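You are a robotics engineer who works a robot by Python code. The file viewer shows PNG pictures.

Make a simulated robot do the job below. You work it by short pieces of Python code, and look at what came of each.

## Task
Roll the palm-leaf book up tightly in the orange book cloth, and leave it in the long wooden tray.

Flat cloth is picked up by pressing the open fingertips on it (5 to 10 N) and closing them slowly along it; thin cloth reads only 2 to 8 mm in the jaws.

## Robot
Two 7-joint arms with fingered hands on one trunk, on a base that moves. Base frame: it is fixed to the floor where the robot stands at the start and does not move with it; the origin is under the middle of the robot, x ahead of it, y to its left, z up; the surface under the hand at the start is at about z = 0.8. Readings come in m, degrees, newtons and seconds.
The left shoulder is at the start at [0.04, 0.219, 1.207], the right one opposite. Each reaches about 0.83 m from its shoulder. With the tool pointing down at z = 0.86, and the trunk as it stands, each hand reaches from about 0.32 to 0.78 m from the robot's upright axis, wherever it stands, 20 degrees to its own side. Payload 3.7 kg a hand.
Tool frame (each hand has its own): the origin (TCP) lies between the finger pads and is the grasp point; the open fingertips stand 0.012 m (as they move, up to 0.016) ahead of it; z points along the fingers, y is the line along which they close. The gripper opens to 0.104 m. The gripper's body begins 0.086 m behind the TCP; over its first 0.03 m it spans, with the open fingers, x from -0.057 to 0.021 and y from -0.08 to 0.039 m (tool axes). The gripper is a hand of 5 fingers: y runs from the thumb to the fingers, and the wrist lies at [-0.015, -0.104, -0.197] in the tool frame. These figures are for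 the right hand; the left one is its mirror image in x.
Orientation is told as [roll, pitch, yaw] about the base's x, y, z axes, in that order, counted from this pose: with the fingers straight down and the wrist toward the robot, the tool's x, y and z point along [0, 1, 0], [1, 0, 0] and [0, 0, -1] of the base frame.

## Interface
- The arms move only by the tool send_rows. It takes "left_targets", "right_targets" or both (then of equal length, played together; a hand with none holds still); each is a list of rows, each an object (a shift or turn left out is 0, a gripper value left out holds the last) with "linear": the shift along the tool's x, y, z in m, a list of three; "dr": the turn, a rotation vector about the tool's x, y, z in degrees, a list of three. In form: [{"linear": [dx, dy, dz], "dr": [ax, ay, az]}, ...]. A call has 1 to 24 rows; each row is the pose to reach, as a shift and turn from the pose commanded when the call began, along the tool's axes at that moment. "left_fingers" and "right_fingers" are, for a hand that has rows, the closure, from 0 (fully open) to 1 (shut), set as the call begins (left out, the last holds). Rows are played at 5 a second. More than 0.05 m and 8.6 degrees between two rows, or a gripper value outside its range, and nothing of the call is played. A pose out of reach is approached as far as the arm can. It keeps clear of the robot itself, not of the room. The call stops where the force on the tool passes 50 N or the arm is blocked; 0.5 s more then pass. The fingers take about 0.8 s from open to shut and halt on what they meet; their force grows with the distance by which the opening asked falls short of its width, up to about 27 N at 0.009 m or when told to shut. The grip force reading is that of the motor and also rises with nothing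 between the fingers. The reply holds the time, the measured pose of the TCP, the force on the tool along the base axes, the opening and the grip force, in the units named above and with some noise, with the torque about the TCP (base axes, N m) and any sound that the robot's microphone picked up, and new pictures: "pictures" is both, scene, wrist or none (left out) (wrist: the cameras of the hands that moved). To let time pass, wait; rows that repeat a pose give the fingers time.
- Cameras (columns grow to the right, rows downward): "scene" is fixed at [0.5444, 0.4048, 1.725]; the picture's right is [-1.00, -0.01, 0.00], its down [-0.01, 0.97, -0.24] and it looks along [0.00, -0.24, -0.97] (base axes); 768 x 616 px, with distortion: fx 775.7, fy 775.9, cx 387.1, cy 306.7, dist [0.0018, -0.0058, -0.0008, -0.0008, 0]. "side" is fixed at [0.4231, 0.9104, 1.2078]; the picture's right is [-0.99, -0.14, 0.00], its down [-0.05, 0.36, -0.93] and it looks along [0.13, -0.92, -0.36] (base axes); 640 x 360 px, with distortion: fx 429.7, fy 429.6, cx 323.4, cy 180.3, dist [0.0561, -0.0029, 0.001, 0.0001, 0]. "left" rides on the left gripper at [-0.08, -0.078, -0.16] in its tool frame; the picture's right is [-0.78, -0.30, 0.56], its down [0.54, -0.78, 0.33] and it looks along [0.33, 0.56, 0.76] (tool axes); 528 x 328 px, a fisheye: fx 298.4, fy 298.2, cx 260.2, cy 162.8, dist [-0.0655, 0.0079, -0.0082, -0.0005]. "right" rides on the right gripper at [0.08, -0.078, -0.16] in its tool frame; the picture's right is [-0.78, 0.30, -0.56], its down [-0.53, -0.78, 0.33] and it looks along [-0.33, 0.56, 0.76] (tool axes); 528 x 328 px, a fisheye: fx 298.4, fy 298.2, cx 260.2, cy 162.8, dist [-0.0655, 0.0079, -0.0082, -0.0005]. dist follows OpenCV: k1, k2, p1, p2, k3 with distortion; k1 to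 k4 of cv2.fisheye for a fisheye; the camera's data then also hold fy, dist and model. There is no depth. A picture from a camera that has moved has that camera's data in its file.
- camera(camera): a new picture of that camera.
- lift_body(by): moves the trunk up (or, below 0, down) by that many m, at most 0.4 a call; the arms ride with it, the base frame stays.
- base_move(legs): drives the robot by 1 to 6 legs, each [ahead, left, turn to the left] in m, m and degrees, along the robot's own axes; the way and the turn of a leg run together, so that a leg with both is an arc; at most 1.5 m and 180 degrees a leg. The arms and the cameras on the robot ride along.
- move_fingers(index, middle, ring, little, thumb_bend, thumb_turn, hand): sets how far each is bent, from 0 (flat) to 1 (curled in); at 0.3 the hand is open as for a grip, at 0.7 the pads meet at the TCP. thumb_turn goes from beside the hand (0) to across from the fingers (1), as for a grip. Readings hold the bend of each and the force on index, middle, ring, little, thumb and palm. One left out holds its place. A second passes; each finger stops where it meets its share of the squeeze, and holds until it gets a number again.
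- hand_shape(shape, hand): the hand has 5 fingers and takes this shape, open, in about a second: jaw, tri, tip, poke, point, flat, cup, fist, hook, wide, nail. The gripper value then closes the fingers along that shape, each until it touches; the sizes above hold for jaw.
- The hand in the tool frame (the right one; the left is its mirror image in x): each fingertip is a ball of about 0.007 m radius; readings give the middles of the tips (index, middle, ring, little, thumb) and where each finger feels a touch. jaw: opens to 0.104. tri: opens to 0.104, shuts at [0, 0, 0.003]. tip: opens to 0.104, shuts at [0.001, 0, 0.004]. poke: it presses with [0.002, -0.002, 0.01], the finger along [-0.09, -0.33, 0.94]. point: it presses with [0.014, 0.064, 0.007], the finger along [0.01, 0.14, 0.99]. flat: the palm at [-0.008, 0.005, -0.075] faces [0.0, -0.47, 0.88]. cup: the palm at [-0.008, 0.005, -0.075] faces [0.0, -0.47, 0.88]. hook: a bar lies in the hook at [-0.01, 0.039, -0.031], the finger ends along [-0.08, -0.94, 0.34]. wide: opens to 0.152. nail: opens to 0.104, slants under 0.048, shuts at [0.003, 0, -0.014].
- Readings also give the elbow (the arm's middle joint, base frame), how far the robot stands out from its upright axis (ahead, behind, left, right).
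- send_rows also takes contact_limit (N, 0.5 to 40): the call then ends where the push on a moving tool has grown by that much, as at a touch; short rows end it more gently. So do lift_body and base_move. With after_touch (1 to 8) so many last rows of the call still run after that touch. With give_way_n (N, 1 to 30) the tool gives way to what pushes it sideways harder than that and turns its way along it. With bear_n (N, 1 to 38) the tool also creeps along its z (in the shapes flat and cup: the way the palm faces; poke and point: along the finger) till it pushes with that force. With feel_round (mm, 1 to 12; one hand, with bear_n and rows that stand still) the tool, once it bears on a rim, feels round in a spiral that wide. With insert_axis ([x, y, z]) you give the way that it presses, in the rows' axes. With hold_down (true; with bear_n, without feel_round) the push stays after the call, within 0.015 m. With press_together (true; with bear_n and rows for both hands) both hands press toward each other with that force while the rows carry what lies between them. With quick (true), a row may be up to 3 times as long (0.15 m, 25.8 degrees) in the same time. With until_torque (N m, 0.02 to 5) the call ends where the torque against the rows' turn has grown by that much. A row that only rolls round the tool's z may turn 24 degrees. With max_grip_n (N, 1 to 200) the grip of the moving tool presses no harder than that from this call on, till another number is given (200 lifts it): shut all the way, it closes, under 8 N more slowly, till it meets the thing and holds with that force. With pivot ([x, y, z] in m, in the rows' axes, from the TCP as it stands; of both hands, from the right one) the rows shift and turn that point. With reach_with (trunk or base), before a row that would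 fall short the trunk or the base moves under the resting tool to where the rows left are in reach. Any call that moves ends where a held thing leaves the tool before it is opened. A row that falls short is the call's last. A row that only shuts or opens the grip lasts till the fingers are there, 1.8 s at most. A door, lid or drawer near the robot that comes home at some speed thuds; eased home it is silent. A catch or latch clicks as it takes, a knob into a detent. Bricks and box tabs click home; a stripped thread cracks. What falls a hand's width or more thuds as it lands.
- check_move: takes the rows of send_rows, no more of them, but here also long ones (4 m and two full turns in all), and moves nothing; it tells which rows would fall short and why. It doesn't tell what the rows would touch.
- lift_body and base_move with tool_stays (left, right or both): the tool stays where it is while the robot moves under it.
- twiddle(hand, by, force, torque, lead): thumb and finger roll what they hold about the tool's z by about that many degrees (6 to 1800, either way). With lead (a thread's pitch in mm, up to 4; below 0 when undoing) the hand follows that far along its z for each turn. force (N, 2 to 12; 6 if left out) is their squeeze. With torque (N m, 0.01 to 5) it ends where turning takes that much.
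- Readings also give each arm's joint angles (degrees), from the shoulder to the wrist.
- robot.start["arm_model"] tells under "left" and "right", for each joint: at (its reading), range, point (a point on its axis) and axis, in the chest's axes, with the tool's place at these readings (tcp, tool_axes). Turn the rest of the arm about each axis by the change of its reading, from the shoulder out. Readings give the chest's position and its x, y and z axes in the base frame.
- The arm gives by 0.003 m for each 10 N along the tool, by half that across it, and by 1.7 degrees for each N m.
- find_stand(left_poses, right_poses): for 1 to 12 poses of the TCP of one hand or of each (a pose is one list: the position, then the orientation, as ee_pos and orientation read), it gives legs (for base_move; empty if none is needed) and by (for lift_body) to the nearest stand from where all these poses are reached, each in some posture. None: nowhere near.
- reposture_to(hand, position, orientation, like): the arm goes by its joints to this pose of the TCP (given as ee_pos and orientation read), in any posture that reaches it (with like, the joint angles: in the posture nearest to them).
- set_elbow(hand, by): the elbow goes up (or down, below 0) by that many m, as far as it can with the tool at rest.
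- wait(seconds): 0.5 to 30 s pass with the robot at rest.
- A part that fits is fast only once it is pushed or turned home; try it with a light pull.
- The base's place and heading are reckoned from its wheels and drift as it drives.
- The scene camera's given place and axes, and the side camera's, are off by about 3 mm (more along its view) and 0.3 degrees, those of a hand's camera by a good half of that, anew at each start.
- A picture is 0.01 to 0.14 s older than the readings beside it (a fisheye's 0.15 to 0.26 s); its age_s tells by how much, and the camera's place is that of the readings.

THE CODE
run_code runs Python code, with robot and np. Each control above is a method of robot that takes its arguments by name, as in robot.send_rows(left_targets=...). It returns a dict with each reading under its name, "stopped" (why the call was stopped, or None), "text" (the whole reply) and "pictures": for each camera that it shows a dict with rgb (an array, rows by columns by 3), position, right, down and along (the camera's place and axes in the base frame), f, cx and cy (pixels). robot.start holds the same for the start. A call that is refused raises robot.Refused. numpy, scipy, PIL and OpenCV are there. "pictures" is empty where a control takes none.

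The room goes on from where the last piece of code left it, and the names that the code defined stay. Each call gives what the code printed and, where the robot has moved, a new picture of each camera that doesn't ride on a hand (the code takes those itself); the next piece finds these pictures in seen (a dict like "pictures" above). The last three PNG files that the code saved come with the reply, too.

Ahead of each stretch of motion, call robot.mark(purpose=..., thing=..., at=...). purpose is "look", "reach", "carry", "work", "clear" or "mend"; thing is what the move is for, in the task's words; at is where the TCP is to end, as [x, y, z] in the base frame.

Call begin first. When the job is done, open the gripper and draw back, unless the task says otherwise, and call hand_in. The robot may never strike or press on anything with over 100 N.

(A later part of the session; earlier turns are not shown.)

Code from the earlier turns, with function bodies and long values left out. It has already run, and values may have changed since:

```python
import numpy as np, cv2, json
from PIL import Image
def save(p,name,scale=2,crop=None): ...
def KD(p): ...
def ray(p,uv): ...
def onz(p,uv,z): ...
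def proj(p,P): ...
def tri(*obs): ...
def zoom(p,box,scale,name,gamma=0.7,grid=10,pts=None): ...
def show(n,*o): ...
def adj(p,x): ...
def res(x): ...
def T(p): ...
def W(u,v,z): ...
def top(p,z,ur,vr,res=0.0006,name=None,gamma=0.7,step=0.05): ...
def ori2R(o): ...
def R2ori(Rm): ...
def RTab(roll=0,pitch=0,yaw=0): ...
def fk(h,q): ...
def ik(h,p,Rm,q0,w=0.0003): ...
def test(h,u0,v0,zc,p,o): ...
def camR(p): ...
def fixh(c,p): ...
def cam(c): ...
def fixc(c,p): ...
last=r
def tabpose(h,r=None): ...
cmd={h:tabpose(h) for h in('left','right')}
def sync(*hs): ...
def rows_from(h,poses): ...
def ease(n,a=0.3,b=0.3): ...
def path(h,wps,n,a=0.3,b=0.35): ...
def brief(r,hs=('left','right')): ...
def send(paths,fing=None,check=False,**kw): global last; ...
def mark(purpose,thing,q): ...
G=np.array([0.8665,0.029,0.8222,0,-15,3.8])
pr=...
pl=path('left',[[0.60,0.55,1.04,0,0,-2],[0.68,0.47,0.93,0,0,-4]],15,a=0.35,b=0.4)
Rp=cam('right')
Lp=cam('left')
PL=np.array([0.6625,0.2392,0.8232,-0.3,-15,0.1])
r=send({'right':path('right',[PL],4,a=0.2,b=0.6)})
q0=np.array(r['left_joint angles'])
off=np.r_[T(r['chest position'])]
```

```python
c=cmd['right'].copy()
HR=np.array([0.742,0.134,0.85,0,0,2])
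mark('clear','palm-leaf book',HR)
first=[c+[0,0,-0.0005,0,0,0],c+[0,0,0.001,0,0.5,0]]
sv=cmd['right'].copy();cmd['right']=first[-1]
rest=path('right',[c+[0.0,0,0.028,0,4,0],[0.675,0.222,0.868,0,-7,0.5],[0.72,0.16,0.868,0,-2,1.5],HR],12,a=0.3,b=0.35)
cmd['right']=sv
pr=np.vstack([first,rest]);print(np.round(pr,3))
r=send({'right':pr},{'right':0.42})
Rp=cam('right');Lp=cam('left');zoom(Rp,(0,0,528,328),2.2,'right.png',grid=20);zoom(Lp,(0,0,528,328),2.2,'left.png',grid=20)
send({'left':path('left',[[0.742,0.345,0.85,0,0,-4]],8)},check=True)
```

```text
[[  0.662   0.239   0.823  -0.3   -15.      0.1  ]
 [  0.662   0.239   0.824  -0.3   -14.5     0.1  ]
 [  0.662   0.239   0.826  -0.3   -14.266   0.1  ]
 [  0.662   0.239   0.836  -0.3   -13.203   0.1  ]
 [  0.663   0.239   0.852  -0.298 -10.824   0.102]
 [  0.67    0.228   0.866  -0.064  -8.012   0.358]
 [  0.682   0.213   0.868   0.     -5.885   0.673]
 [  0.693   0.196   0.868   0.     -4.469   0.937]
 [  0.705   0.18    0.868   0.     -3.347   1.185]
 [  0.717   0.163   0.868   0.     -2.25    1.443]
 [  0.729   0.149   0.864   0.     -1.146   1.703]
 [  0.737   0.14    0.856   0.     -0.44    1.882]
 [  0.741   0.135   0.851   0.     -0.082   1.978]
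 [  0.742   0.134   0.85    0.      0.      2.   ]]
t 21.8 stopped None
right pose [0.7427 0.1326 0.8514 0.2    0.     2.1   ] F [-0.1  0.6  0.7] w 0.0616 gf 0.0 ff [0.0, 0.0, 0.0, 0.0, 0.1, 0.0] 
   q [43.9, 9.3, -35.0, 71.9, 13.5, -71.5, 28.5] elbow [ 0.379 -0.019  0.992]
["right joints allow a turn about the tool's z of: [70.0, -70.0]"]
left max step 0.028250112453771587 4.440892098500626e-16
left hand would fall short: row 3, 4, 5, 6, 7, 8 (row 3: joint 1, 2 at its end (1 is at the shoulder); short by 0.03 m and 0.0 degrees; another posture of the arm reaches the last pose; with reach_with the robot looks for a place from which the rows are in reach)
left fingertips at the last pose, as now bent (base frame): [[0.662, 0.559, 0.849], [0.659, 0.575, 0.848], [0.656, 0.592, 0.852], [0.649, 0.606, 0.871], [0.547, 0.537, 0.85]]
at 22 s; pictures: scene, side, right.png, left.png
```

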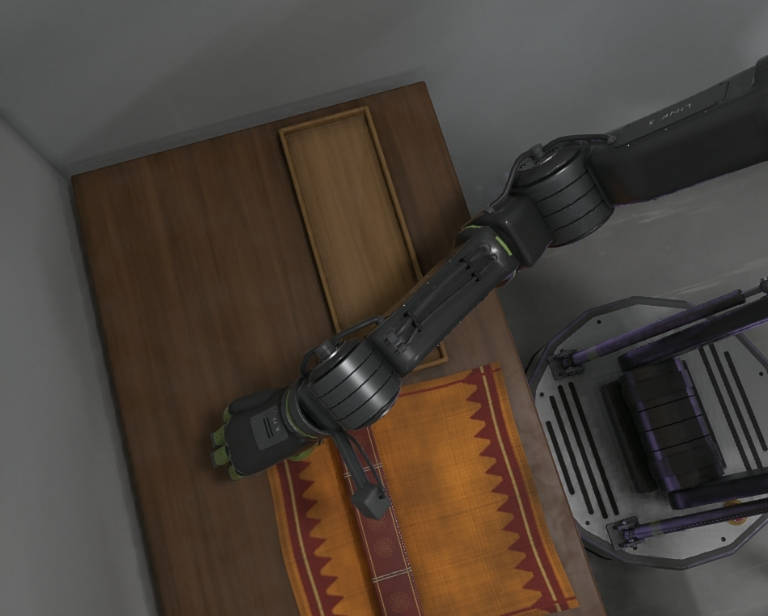

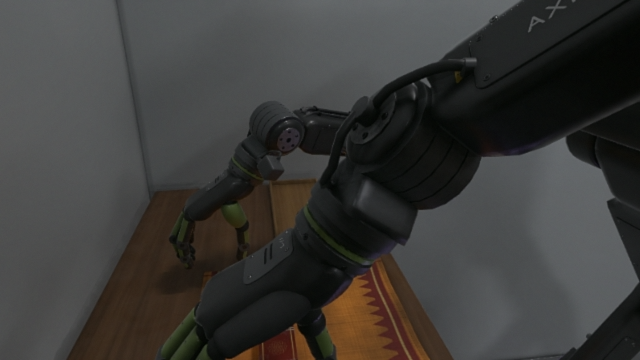

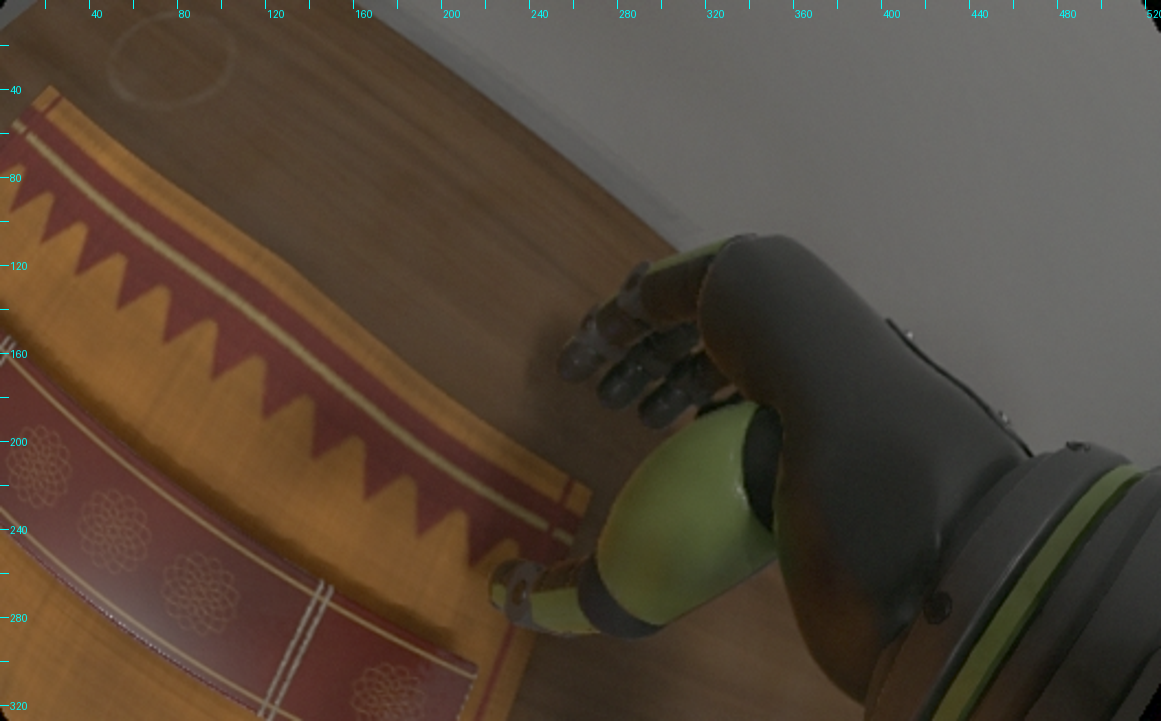

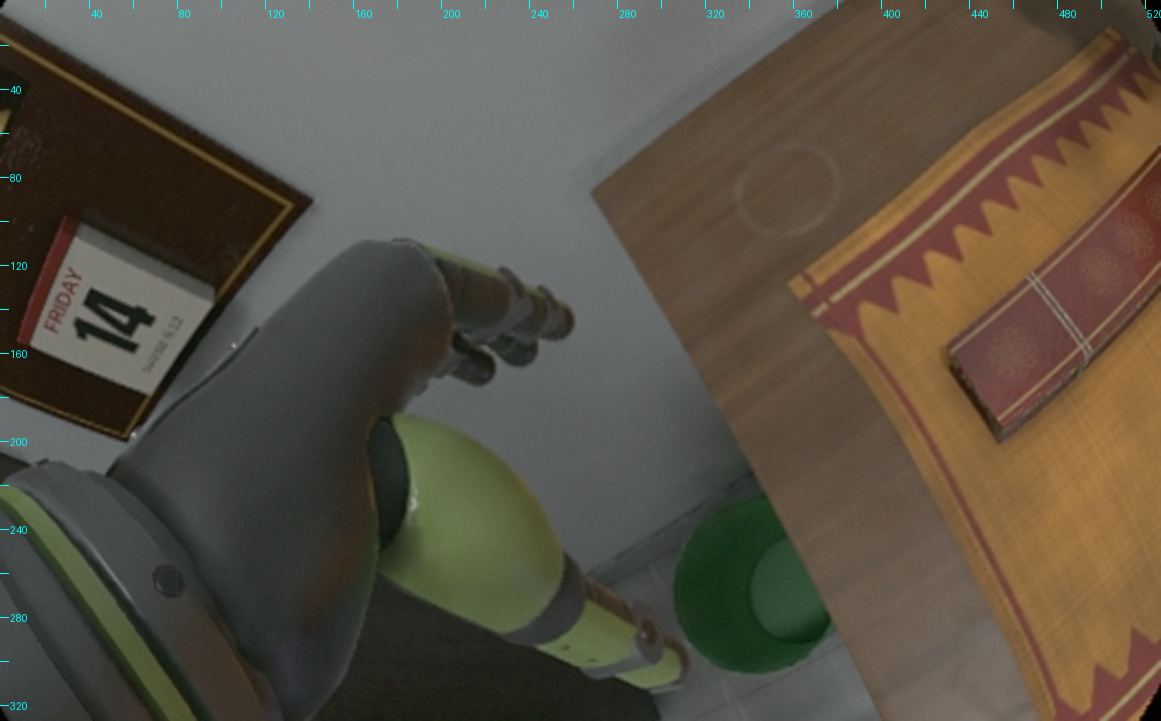

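```python
tg=np.array([0.73,0.365,0.915,0,0,-2])
off=T(last['chest position'])
q1,e,pts=ik('left',tg[:3]-off,ori2R(tg[3:]),np.array([44,12,-35,75,15,-80,28.]));print(q1,e,pts[3]+off)
mark('mend','orange book cloth',tg)
try:
    last=robot.reposture_to(hand='left',position=[float(x) for x in W(*tg[:3])],orientation=[float(x) for x in R2ori(RTab(*tg[3:]))],like=[float(x) for x in q1])
    brief(last);sync('left')
except robot.Refused as ex: print('refused',ex)
```

```text
[ 46.1584  13.2253 -32.4671  81.6997  17.3557 -82.2103  27.5365] 6.60392962392095e-08 [0.3896 0.5196 1.004 ]
t 27.1 stopped None
left pose [ 0.7297  0.3653  0.9153 -0.2     0.     -2.    ] F [-0.5  0.2  0.3] w 0.1037 gf 0.1 ff [0.0, 0.0, 0.0, 0.0, 0.0, 0.0] 
   q [45.6, 13.5, -31.8, 83.0, 17.1, -82.9, 27.5] elbow [0.391 0.518 1.002]
right pose [0.742  0.1328 0.8494 0.2    0.     1.9   ] F [-0.   0.9  0. ] w 0.0616 gf 0.0 ff [0.0, 0.0, 0.0, 0.1, 0.1, 0.0] 
   q [43.9, 9.3, -35.0, 71.9, 13.5, -71.6, 28.5] elbow [ 0.379 -0.019  0.992]
at 27 s; pictures: scene, side
```

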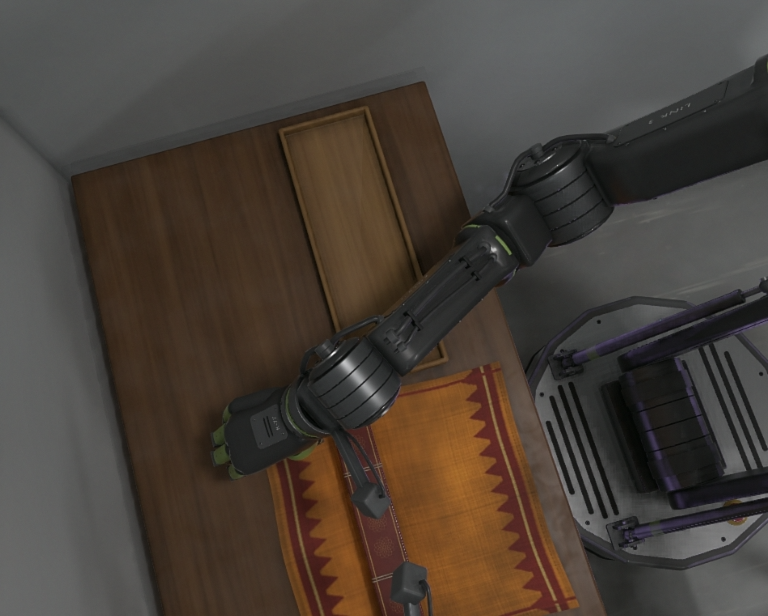

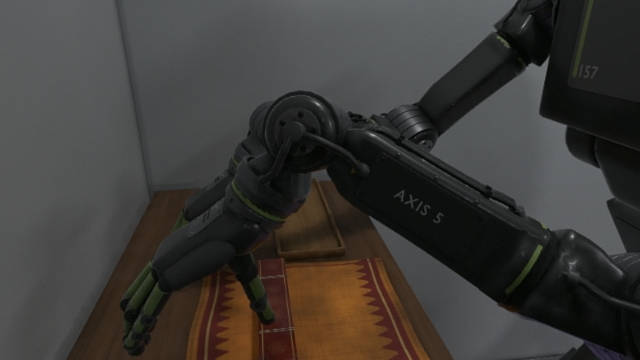

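```python
Rp=cam('right');Lp=cam('left');Sp=cam('scene')
top(Rp,0.8012,(0.60,0.80),(0.07,0.41),0.0003,'a.png',step=0.02)
top(Lp,0.8012,(0.60,0.80),(0.07,0.41),0.0003,'b.png',step=0.02)
im1=top(Lp,0.8335,(0.61,0.71),(0.07,0.41),0.0003,None,step=0.02);im2=top(Rp,0.8335,(0.61,0.71),(0.07,0.41),0.0003,None,step=0.02);im3=top(Sp,0.8335,(0.61,0.71),(0.07,0.41),0.0003,None,step=0.02)
Image.fromarray(np.vstack([np.asarray(i) for i in(im1,im2,im3)])).save('c.png')
```

```text
at 27 s; pictures: a.png, b.png, c.png
```

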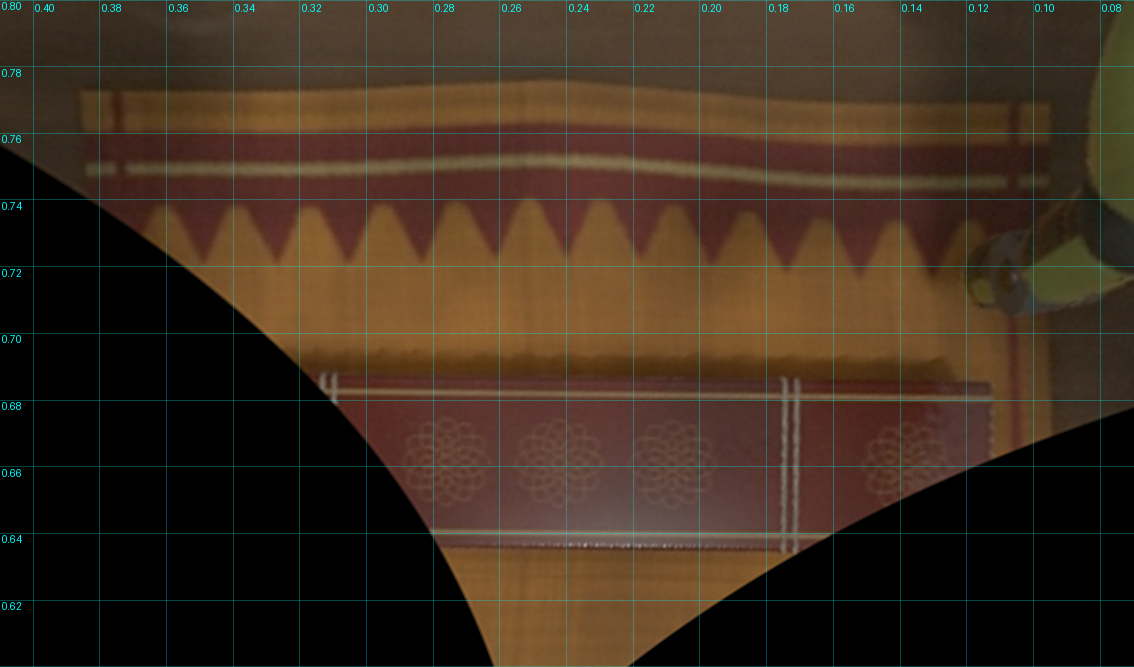

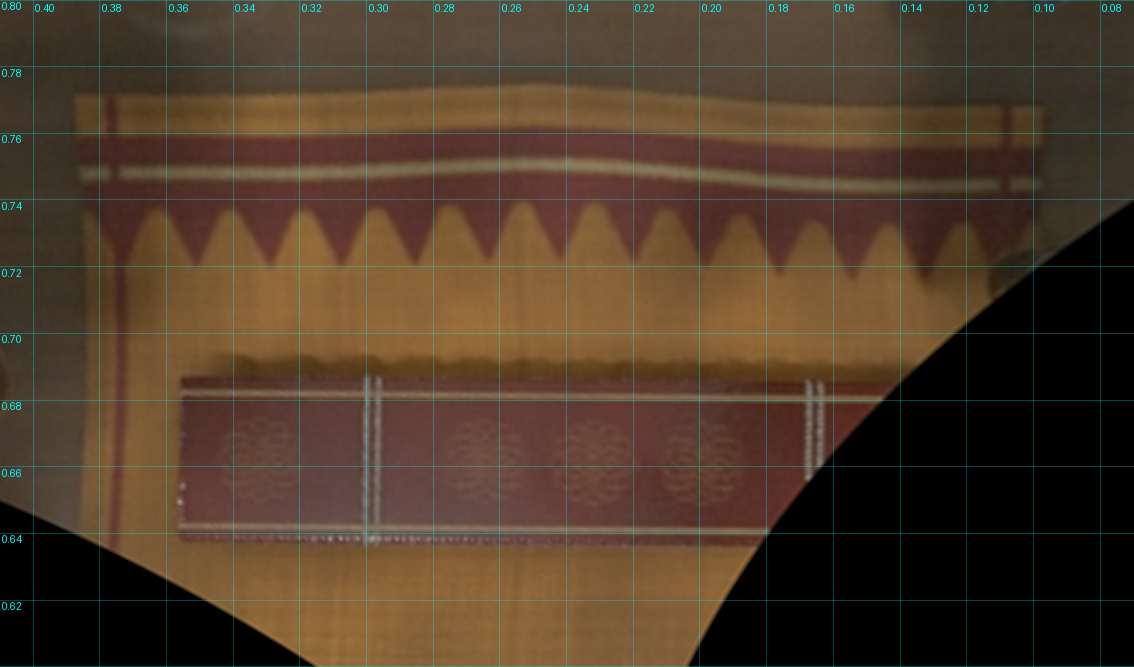

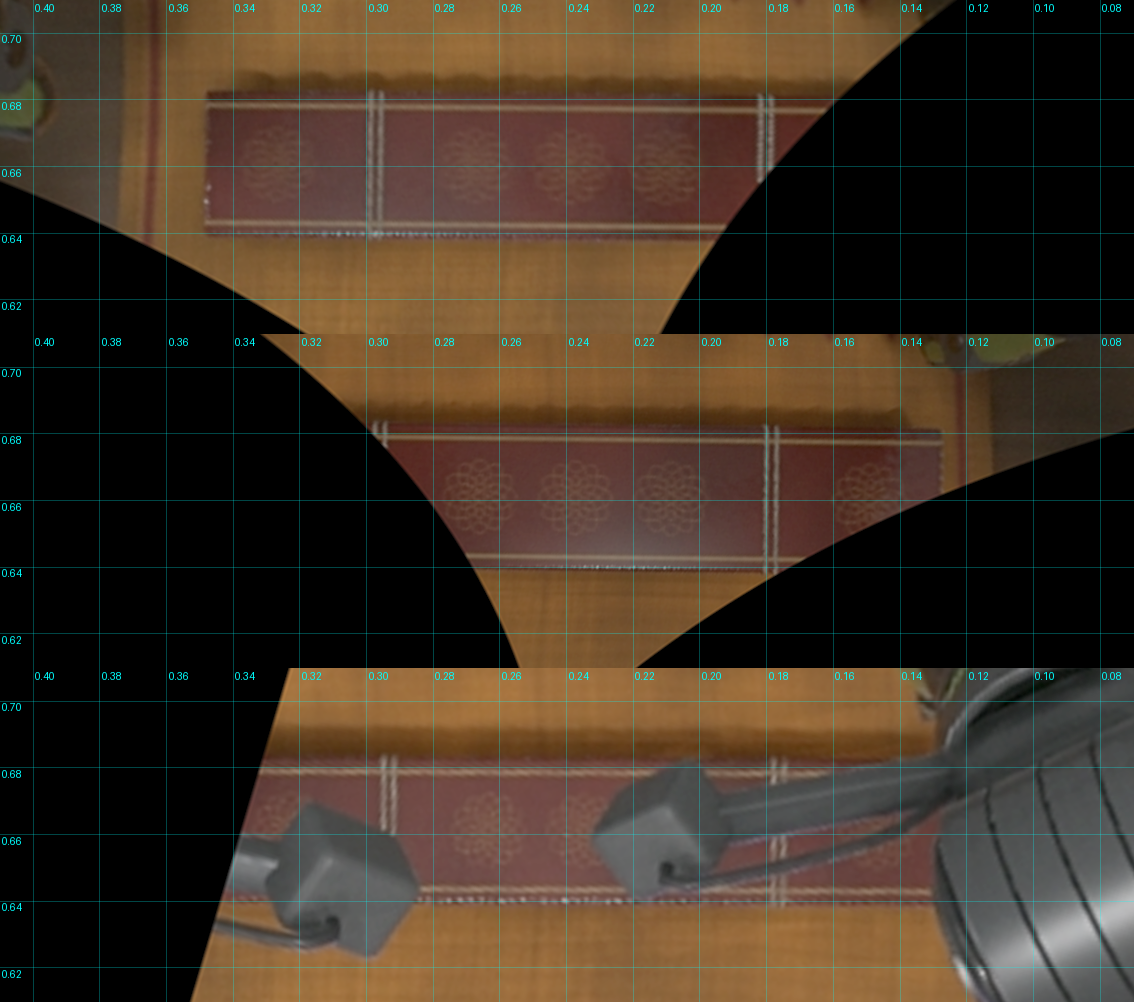

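```python
sync()
PR=np.array([0.7375,0.131,0.8175,0,0,4]);PLf=np.array([0.741,0.347,0.8175,0,0,-6])
pr=path('right',[PR+[0.002,0,0.015,0,0,0],PR],8,a=0.4,b=0.5)
pl=path('left',[PLf+[-0.001,0.002,0.03,0,0,0],PLf],8,a=0.3,b=0.5)
send({'right':pr,'left':pl},check=True)
mark('reach','orange book cloth',PR)
r=send({'right':pr,'left':pl},{'right':0.655,'left':0.655})
r=send({'right':[PR]*3,'left':[PLf]*3},bear_n=7)
for h in('right','left'): print(r[h+'_fingertips'],r.get(h+'_touch'))
def look(n1='right.png',n2='left.png',box=(0,0,528,328),sc=2.2):
    global Rp,Lp
    Rp=cam('right');Lp=cam('left');zoom(Rp,box,sc,n1,grid=20);zoom(Lp,(528-box[2],box[1],528-box[0],box[3]),sc,n2,grid=20)
look()
```

```text
right max step 0.006780737395213611 0.8748578288085446
left max step 0.019565989708252247 1.356119059496368
every row is in reach
left fingertips at the last pose, as now bent (base frame): [[0.661, 0.56, 0.814], [0.658, 0.576, 0.813], [0.656, 0.593, 0.817], [0.65, 0.607, 0.836], [0.545, 0.542, 0.815]]
right fingertips at the last pose, as now bent (base frame): [[0.697, 0.368, 0.814], [0.702, 0.351, 0.814], [0.709, 0.337, 0.818], [0.716, 0.324, 0.83], [0.627, 0.333, 0.815]]
t 29.7 stopped None
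right pose [0.7374 0.1317 0.8171 0.1    0.     4.2   ] F [ 0.5 -0.4  0.4] w 0.0353 gf 0.0 ff [0.0, 0.0, 0.0, 0.0, 0.1, 0.1] 
   q [41.5, 9.6, -35.5, 69.5, 13.9, -66.5, 26.5] elbow [ 0.372 -0.02   0.982]
left pose [ 0.7406  0.3482  0.8168  0.3     0.4    -5.8   ] F [ 0.5 -0.5 -0.1] w 0.035 gf 0.1 ff [0.1, 0.1, 0.0, 0.1, 0.1, 0.1] 
   q [41.6, 10.0, -34.6, 68.7, 14.8, -65.9, 24.1] elbow [0.374 0.502 0.984]
["left joints allow a turn about the tool's z of: [70.0, -70.0]", "right joints allow a turn about the tool's z of: [70.0, -70.0]"]
t 30.8 stopped None
right pose [ 0.7389  0.1322  0.8119  0.1    -0.3     4.    ] F [ 0.2 -0.3  5.1] w 0.0358 gf 0.1 ff [0.0, 0.0, 0.0, 0.0, 0.7, 0.0] 
   q [41.4, 9.2, -35.6, 68.1, 13.6, -65.1, 26.5] elbow [ 0.372 -0.02   0.982]
left pose [ 0.7428  0.3477  0.8121  0.2    -0.2    -5.9   ] F [-0.9  0.7  5.9] w 0.0355 gf 0.1 ff [0.1, 0.0, 0.0, 0.1, 0.4, 0.1] 
   q [41.6, 9.7, -34.7, 67.5, 14.6, -64.6, 24.0] elbow [0.376 0.502 0.984]
["left joints allow a turn about the tool's z of: [70.0, -70.0]", "right joints allow a turn about the tool's z of: [70.0, -70.0]"]
[[0.0064, 0.0247, 0.0032], [-0.0111, 0.0235, 0.0037], [-0.0266, 0.0253, -0.0004], [-0.0419, 0.0275, -0.0126], [0.0006, -0.0259, 0.0031]] [None, None, None, None, [0.0042, -0.0287, 0.0117]]
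[[-0.0053, 0.0241, 0.0036], [0.0111, 0.0242, 0.0039], [0.0269, 0.026, 0.0002], [0.0432, 0.0282, -0.0126], [-0.0002, -0.0261, 0.0028]] [None, None, None, None, [-0.0039, -0.0297, 0.0123]]
at 31 s; pictures: scene, side, right.png, left.png
```

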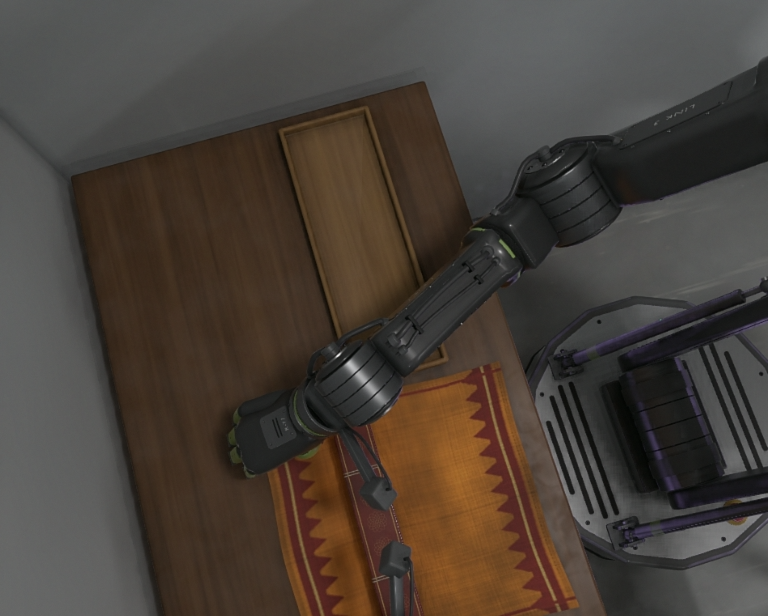

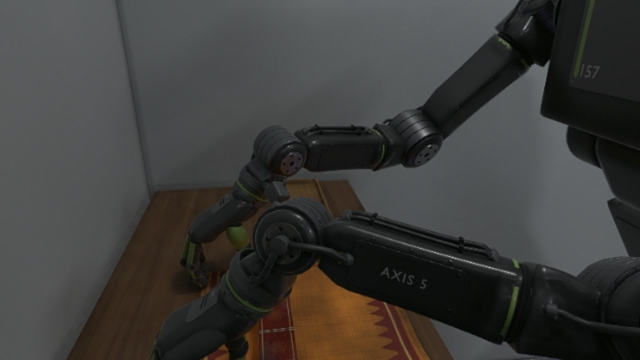

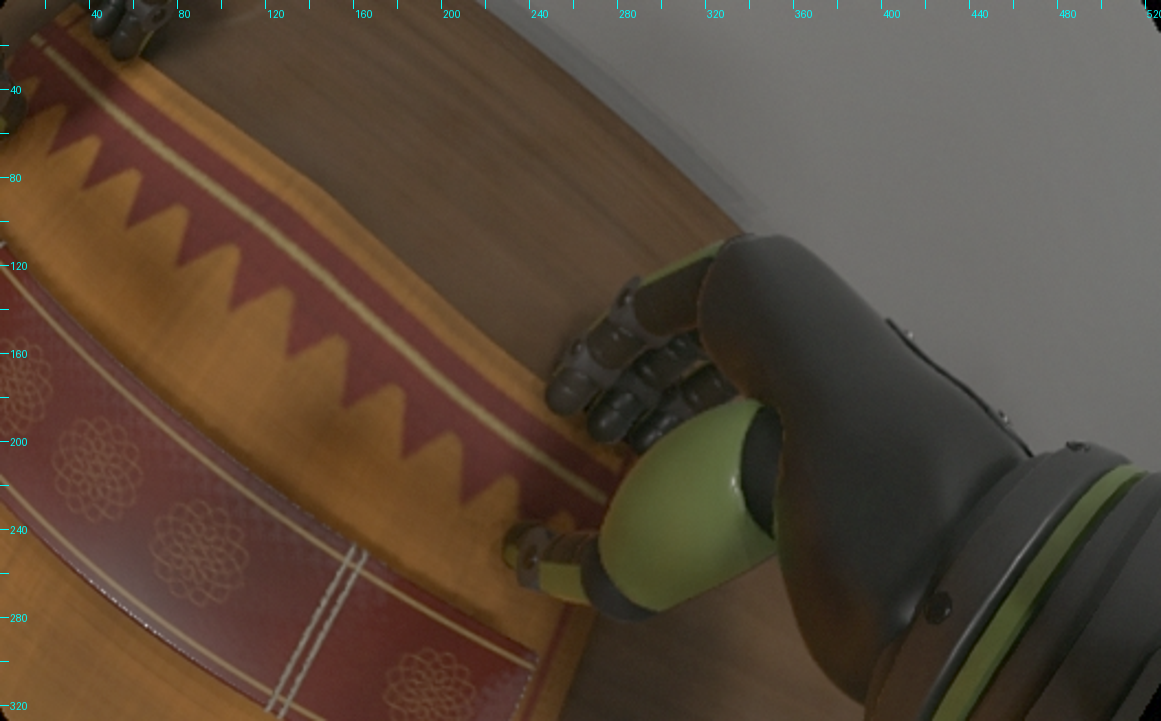

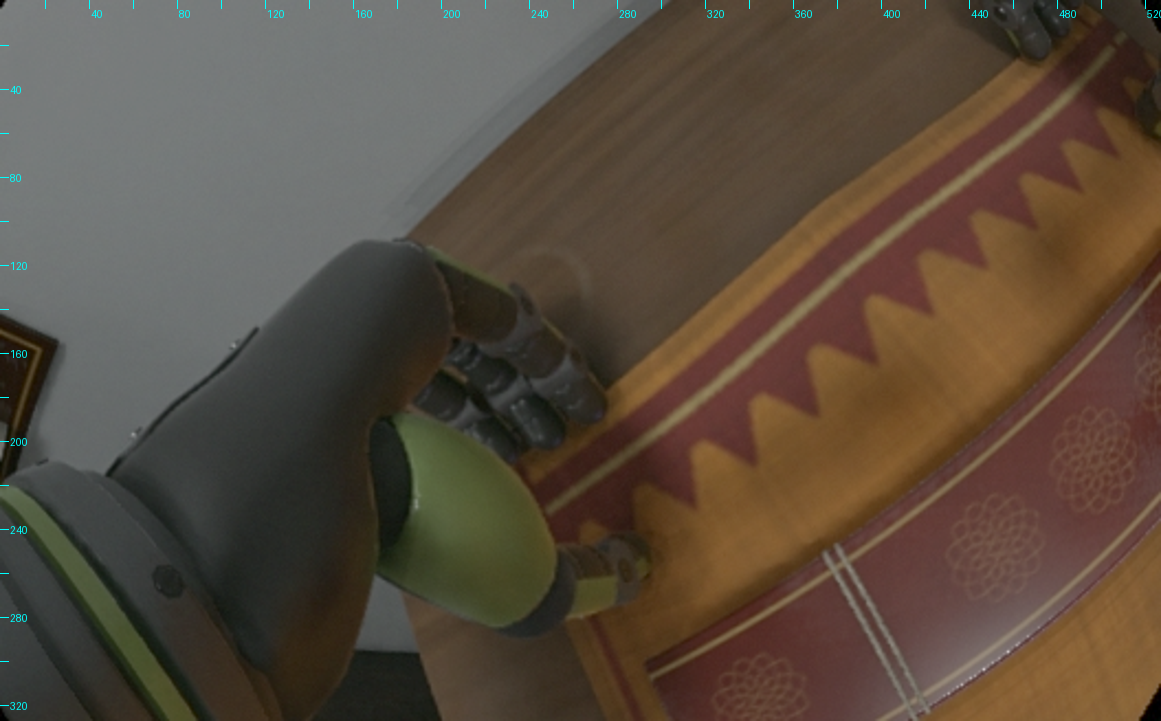

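```python
print(last['text'])
rr=robot.camera(camera='right');print(rr['text'])
```

```text
clock: 30.8
left_ee_pos: [0.6039, 0.555, 0.8121]
left_orientation: [0.2, -0.2, 11.6]
left_contact_force: [-1.1, 0.4, 5.9]
left_mean force: [-0.11, 0.07, 2.73]
left_torque: [-0.05, 0.05, 0.02]
left_grip_width: 0.0355
left_grip_force: 0.1
left_shape: jaw
left_bend: [0.57, 0.57, 0.56, 0.56, 0.56, 1.0]
left_finger forces: [0.1, 0.0, 0.0, 0.1, 0.4, 0.1]
left_fingertips: [[-0.0053, 0.0241, 0.0036], [0.0111, 0.0242, 0.0039], [0.0269, 0.026, 0.0002], [0.0432, 0.0282, -0.0126], [-0.0002, -0.0261, 0.0028]]
left_touch: [-, -, -, -, [-0.0039, -0.0297, 0.0123]]
left_joint angles: [41.6, 9.7, -34.7, 67.5, 14.6, -64.6, 24.0]
left_elbow: [0.208, 0.5915, 0.9837]
right_ee_pos: [0.6649, 0.3483, 0.8119]
right_orientation: [0.1, -0.3, 21.5]
right_contact_force: [0.3, -0.2, 5.1]
right_mean force: [0.27, -0.04, 1.64]
right_torque: [-0.05, 0.05, 0.0]
right_grip_width: 0.0358
right_grip_force: 0.1
right_shape: jaw
right_bend: [0.56, 0.57, 0.56, 0.56, 0.56, 1.0]
right_finger forces: [0.0, 0.0, 0.0, 0.0, 0.7, 0.0]
right_fingertips: [[0.0064, 0.0247, 0.0032], [-0.0111, 0.0235, 0.0037], [-0.0266, 0.0253, -0.0004], [-0.0419, 0.0275, -0.0126], [0.0006, -0.0259, 0.0031]]
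right_touch: [-, -, -, -, [0.0042, -0.0287, 0.0117]]
right_joint angles: [41.4, 9.2, -35.6, 68.1, 13.6, -65.1, 26.5]
right_elbow: [0.3608, 0.0925, 0.982]
left joints allow a turn about the tool's z of: [70.0, -70.0]
right joints allow a turn about the tool's z of: [70.0, -70.0]
trunk travel left (down, up): [-0.443, 0.028]
robot x, y, heading: [0.034, 0.2607, 17.0]
stands out: [0.692, 0.312, 0.336, 0.333]
chest position: [0.0368, 0.2633, 1.2064]
chest axes: [[0.9558, 0.2939, -0.0015], [-0.2939, 0.9558, 0.0], [0.0014, 0.0004, 1.0]]
taken
at 31 s; pictures: none, as the robot has not moved
```

```python
for h in cmd: cmd[h][2]=tabpose(h)[2]-0.0017
ps={}
for h in cmd:
    c=cmd[h];ps[h]=[c+[-0.017*min(1,i/6),0,-0.0006,0,1.0,0] for i in range(1,9)]
mark('work','orange book cloth',ps['right'][-1])
r=send(ps,{'right':1.0,'left':1.0},bear_n=7,max_grip_n=7.5)
for h in('right','left'): print(r[h+'_fingertips'],r.get(h+'_touch'))
look()
```

```text
t 32.9 stopped None
left pose [ 0.7252  0.3475  0.8145  0.1     0.5    -5.9   ] F [-0.3 -1.   9.2] w 0.0 gf 7.4 ff [0.0, 0.0, 0.0, 0.1, 0.6, 0.1] 
   q [39.4, 10.8, -34.7, 72.2, 14.2, -67.4, 25.0] elbow [0.366 0.507 0.974]
right pose [ 0.7216  0.1324  0.812  -0.1     0.6     4.1   ] F [1.  0.9 8.8] w 0.0001 gf 5.0 ff [0.1, 0.0, 0.0, 0.0, 3.6, 0.0] 
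   q [39.4, 10.2, -35.7, 72.5, 13.1, -67.9, 27.4] elbow [ 0.362 -0.024  0.973]
["left joints allow a turn about the tool's z of: [70.0, -80.0]", "right joints allow a turn about the tool's z of: [80.0, -80.0]"]
[[0.0072, 0.0049, 0.0049], [-0.0105, 0.0049, 0.0035], [-0.0281, -0.0006, 0.0008], [-0.043, 0.0015, -0.0122], [-0.0002, -0.0068, 0.0041]] [None, None, None, None, [0.0021, -0.0122, 0.0121]]
[[-0.0062, 0.0037, 0.0054], [0.0125, 0.0016, 0.0047], [0.0273, 0.0005, 0.001], [0.0425, 0.0026, -0.0126], [-0.0008, -0.0059, 0.0047]] [None, None, None, None, [-0.0031, -0.0099, 0.0116]]
at 33 s; pictures: scene, side, right.png, left.png
```

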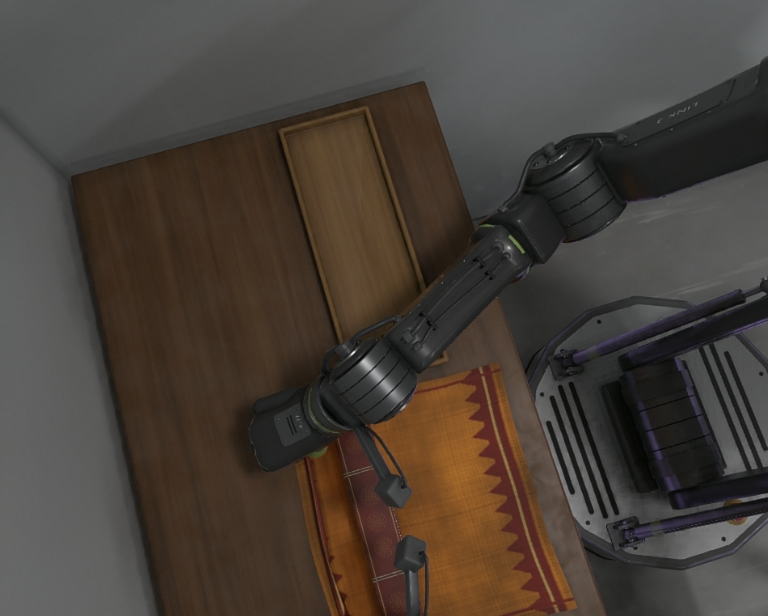

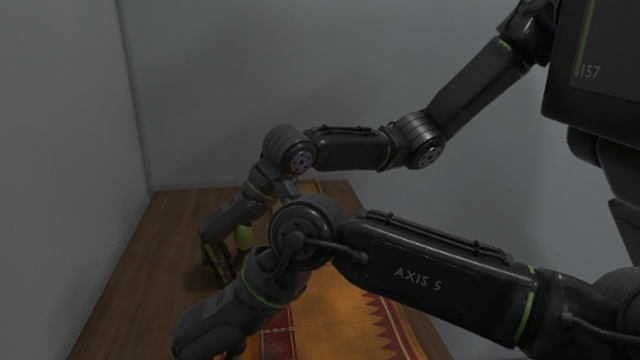

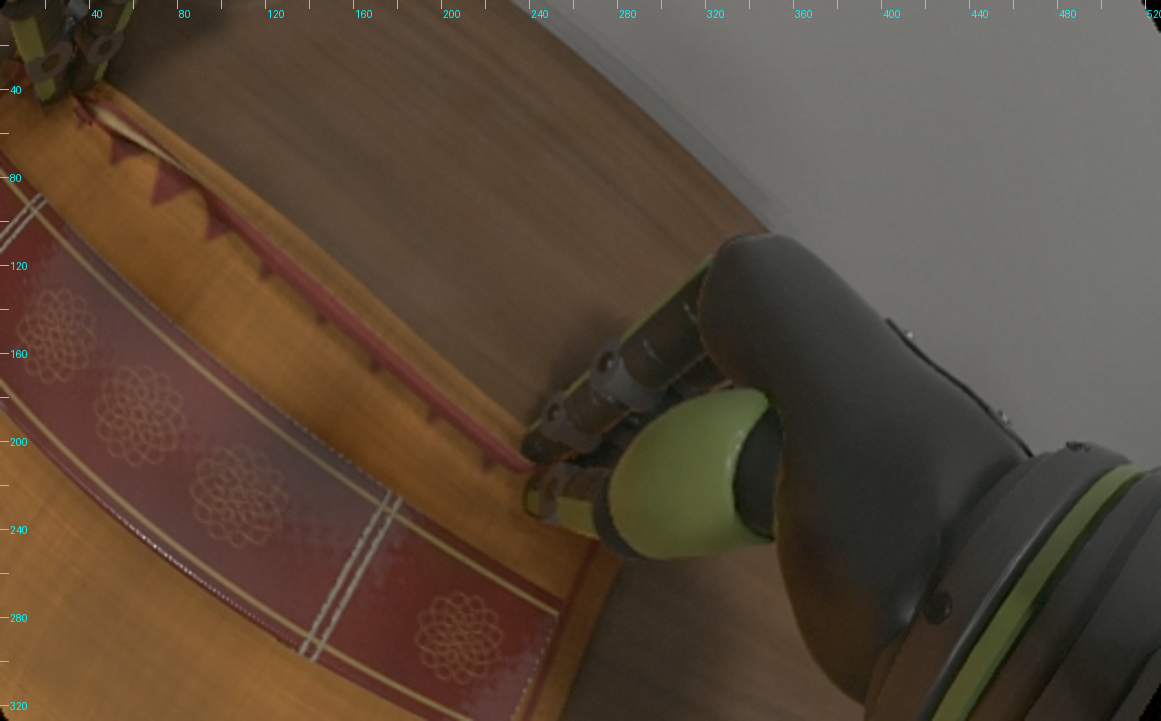

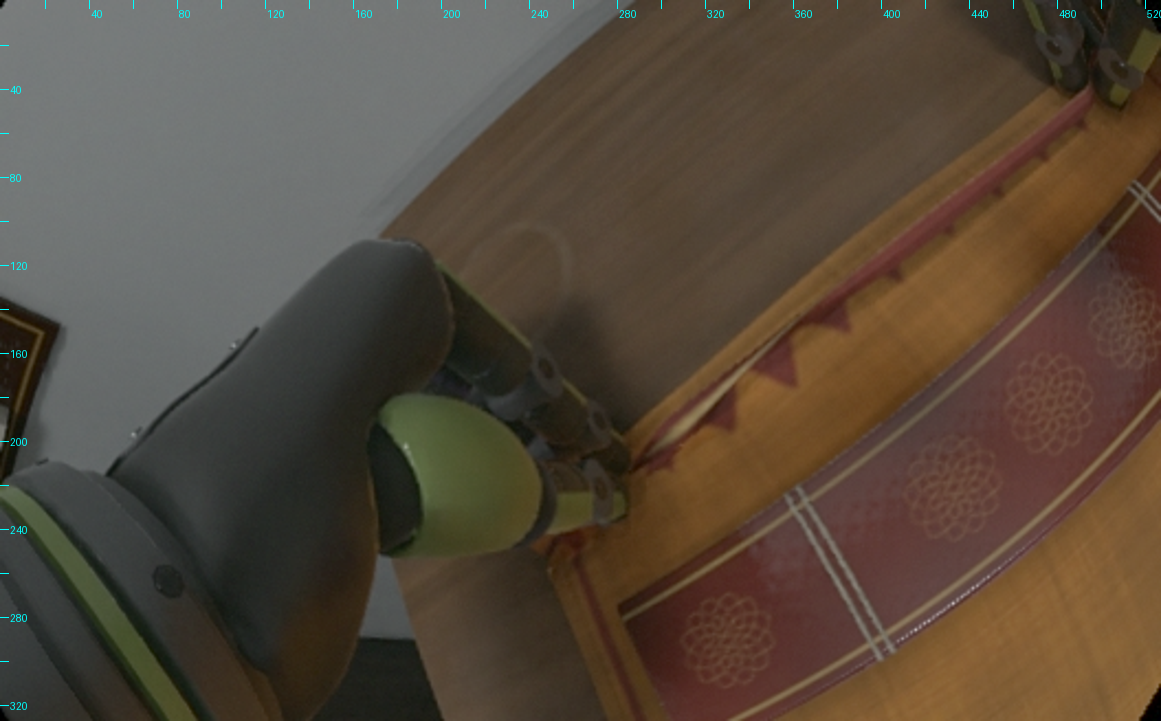

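```python
def avgcam(c,n=4):
    ps=[cam(c) for i in range(n)];p=dict(ps[-1]);p['rgb']=np.mean([q['rgb'].astype(float) for q in ps],0).round().astype(np.uint8);return p
Rp=avgcam('right');Lp=avgcam('left')
def mosaic(ims,name,cols=2):
    w=max(i.width for i in ims);h=max(i.height for i in ims);rows=(len(ims)+cols-1)//cols
    M=Image.new('RGB',(w*cols,h*rows))
    for k,i in enumerate(ims): M.paste(i,((k%cols)*w,(k//cols)*h))
    M.save(name)
mosaic([zoom(Lp,(235,170,345,260),6,None,0.55),zoom(Rp,(185,170,295,260),6,None,0.55),zoom(Rp,(0,0,110,90),6,None,0.55),zoom(Lp,(418,0,528,90),6,None,0.55)],'a.png')
Dp=avgcam('side');zoom(Dp,(180,220,320,360),6,'b.png',0.55)
```

```text
at 33 s; pictures: a.png, b.png
```

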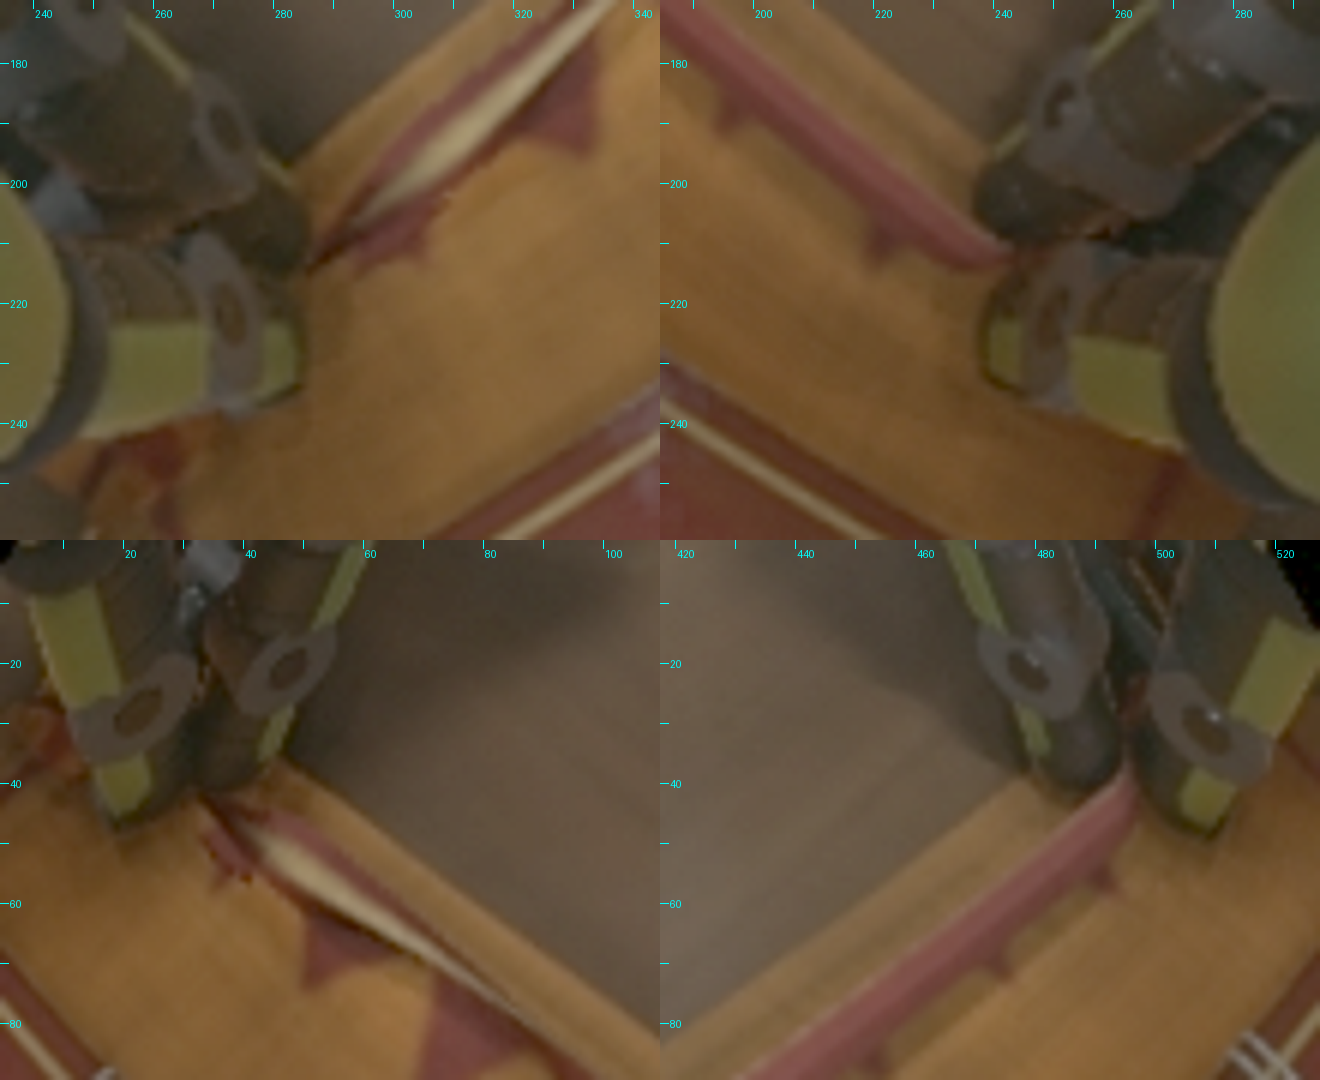

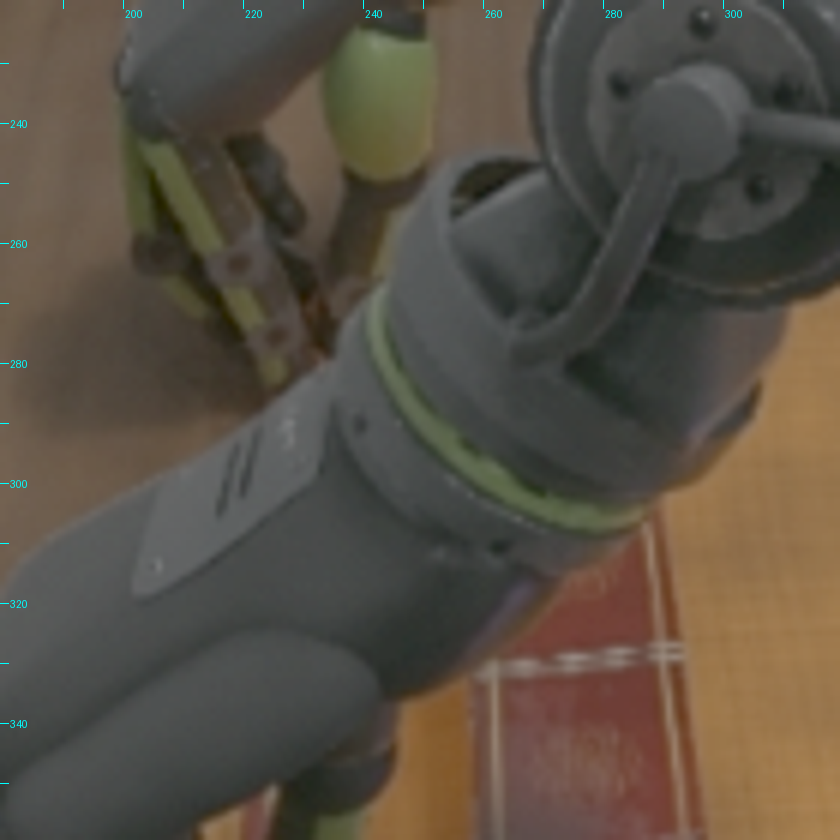

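```python
for h in cmd:
    cmd[h]=tabpose(h)+[-0.0008,0,-0.0027,0,0.3,0]
ps={}
cr,cl=cmd['right'],cmd['left']
ps['right']=path('right',[[0.7185,0.1322,0.820,0,0,4],[0.711,0.1322,0.832,0,-2,4],[0.701,0.1322,0.841,0,-4,4]],7,a=0.4,b=0.35)
ps['left']=path('left',[[0.722,0.3477,0.822,0,0,-6],[0.7145,0.3477,0.833,0,-2,-6],[0.704,0.3477,0.842,0,-4,-6]],7,a=0.4,b=0.35)
mark('work','orange book cloth',ps['right'][-1])
r=send(ps,max_grip_n=14)
for h in('right','left'): print(r[h+'_fingertips'],r.get(h+'_touch'))
look()
```

```text
t 35.0 stopped None
right pose [ 0.7013  0.1312  0.8386  0.3    -3.6     4.1   ] F [ 0.3 -0.1  0.5] w 0.0001 gf 14.1 ff [0.1, 0.1, 0.0, 0.1, 0.0, 0.1] 
   q [34.8, 13.5, -35.1, 85.7, 10.6, -71.4, 30.2] elbow [ 0.342 -0.042  0.961]
left pose [ 0.7068  0.3479  0.8366  0.5    -3.8    -5.9   ] F [-0.2 -0.4 -0.3] w 0.0 gf 14.1 ff [0.0, 0.0, 0.0, 0.0, 0.1, 0.0] 
   q [34.5, 14.1, -34.2, 85.5, 11.3, -70.5, 28.0] elbow [0.345 0.524 0.958]
["left joints allow a turn about the tool's z of: [100.0, -100.0]", "right joints allow a turn about the tool's z of: [100.0, -100.0]"]
[[0.0058, 0.005, 0.005], [-0.0122, 0.0028, 0.004], [-0.0281, -0.0006, 0.0008], [-0.043, 0.0015, -0.0122], [-0.0009, -0.0053, 0.0038]] None
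[[-0.0055, 0.0026, 0.0041], [0.0109, 0.0026, 0.0045], [0.0268, 0.0038, 0.0015], [0.0437, 0.0059, -0.0124], [0.0003, -0.0053, 0.0036]] None
at 36 s; pictures: scene, side, right.png, left.png
```

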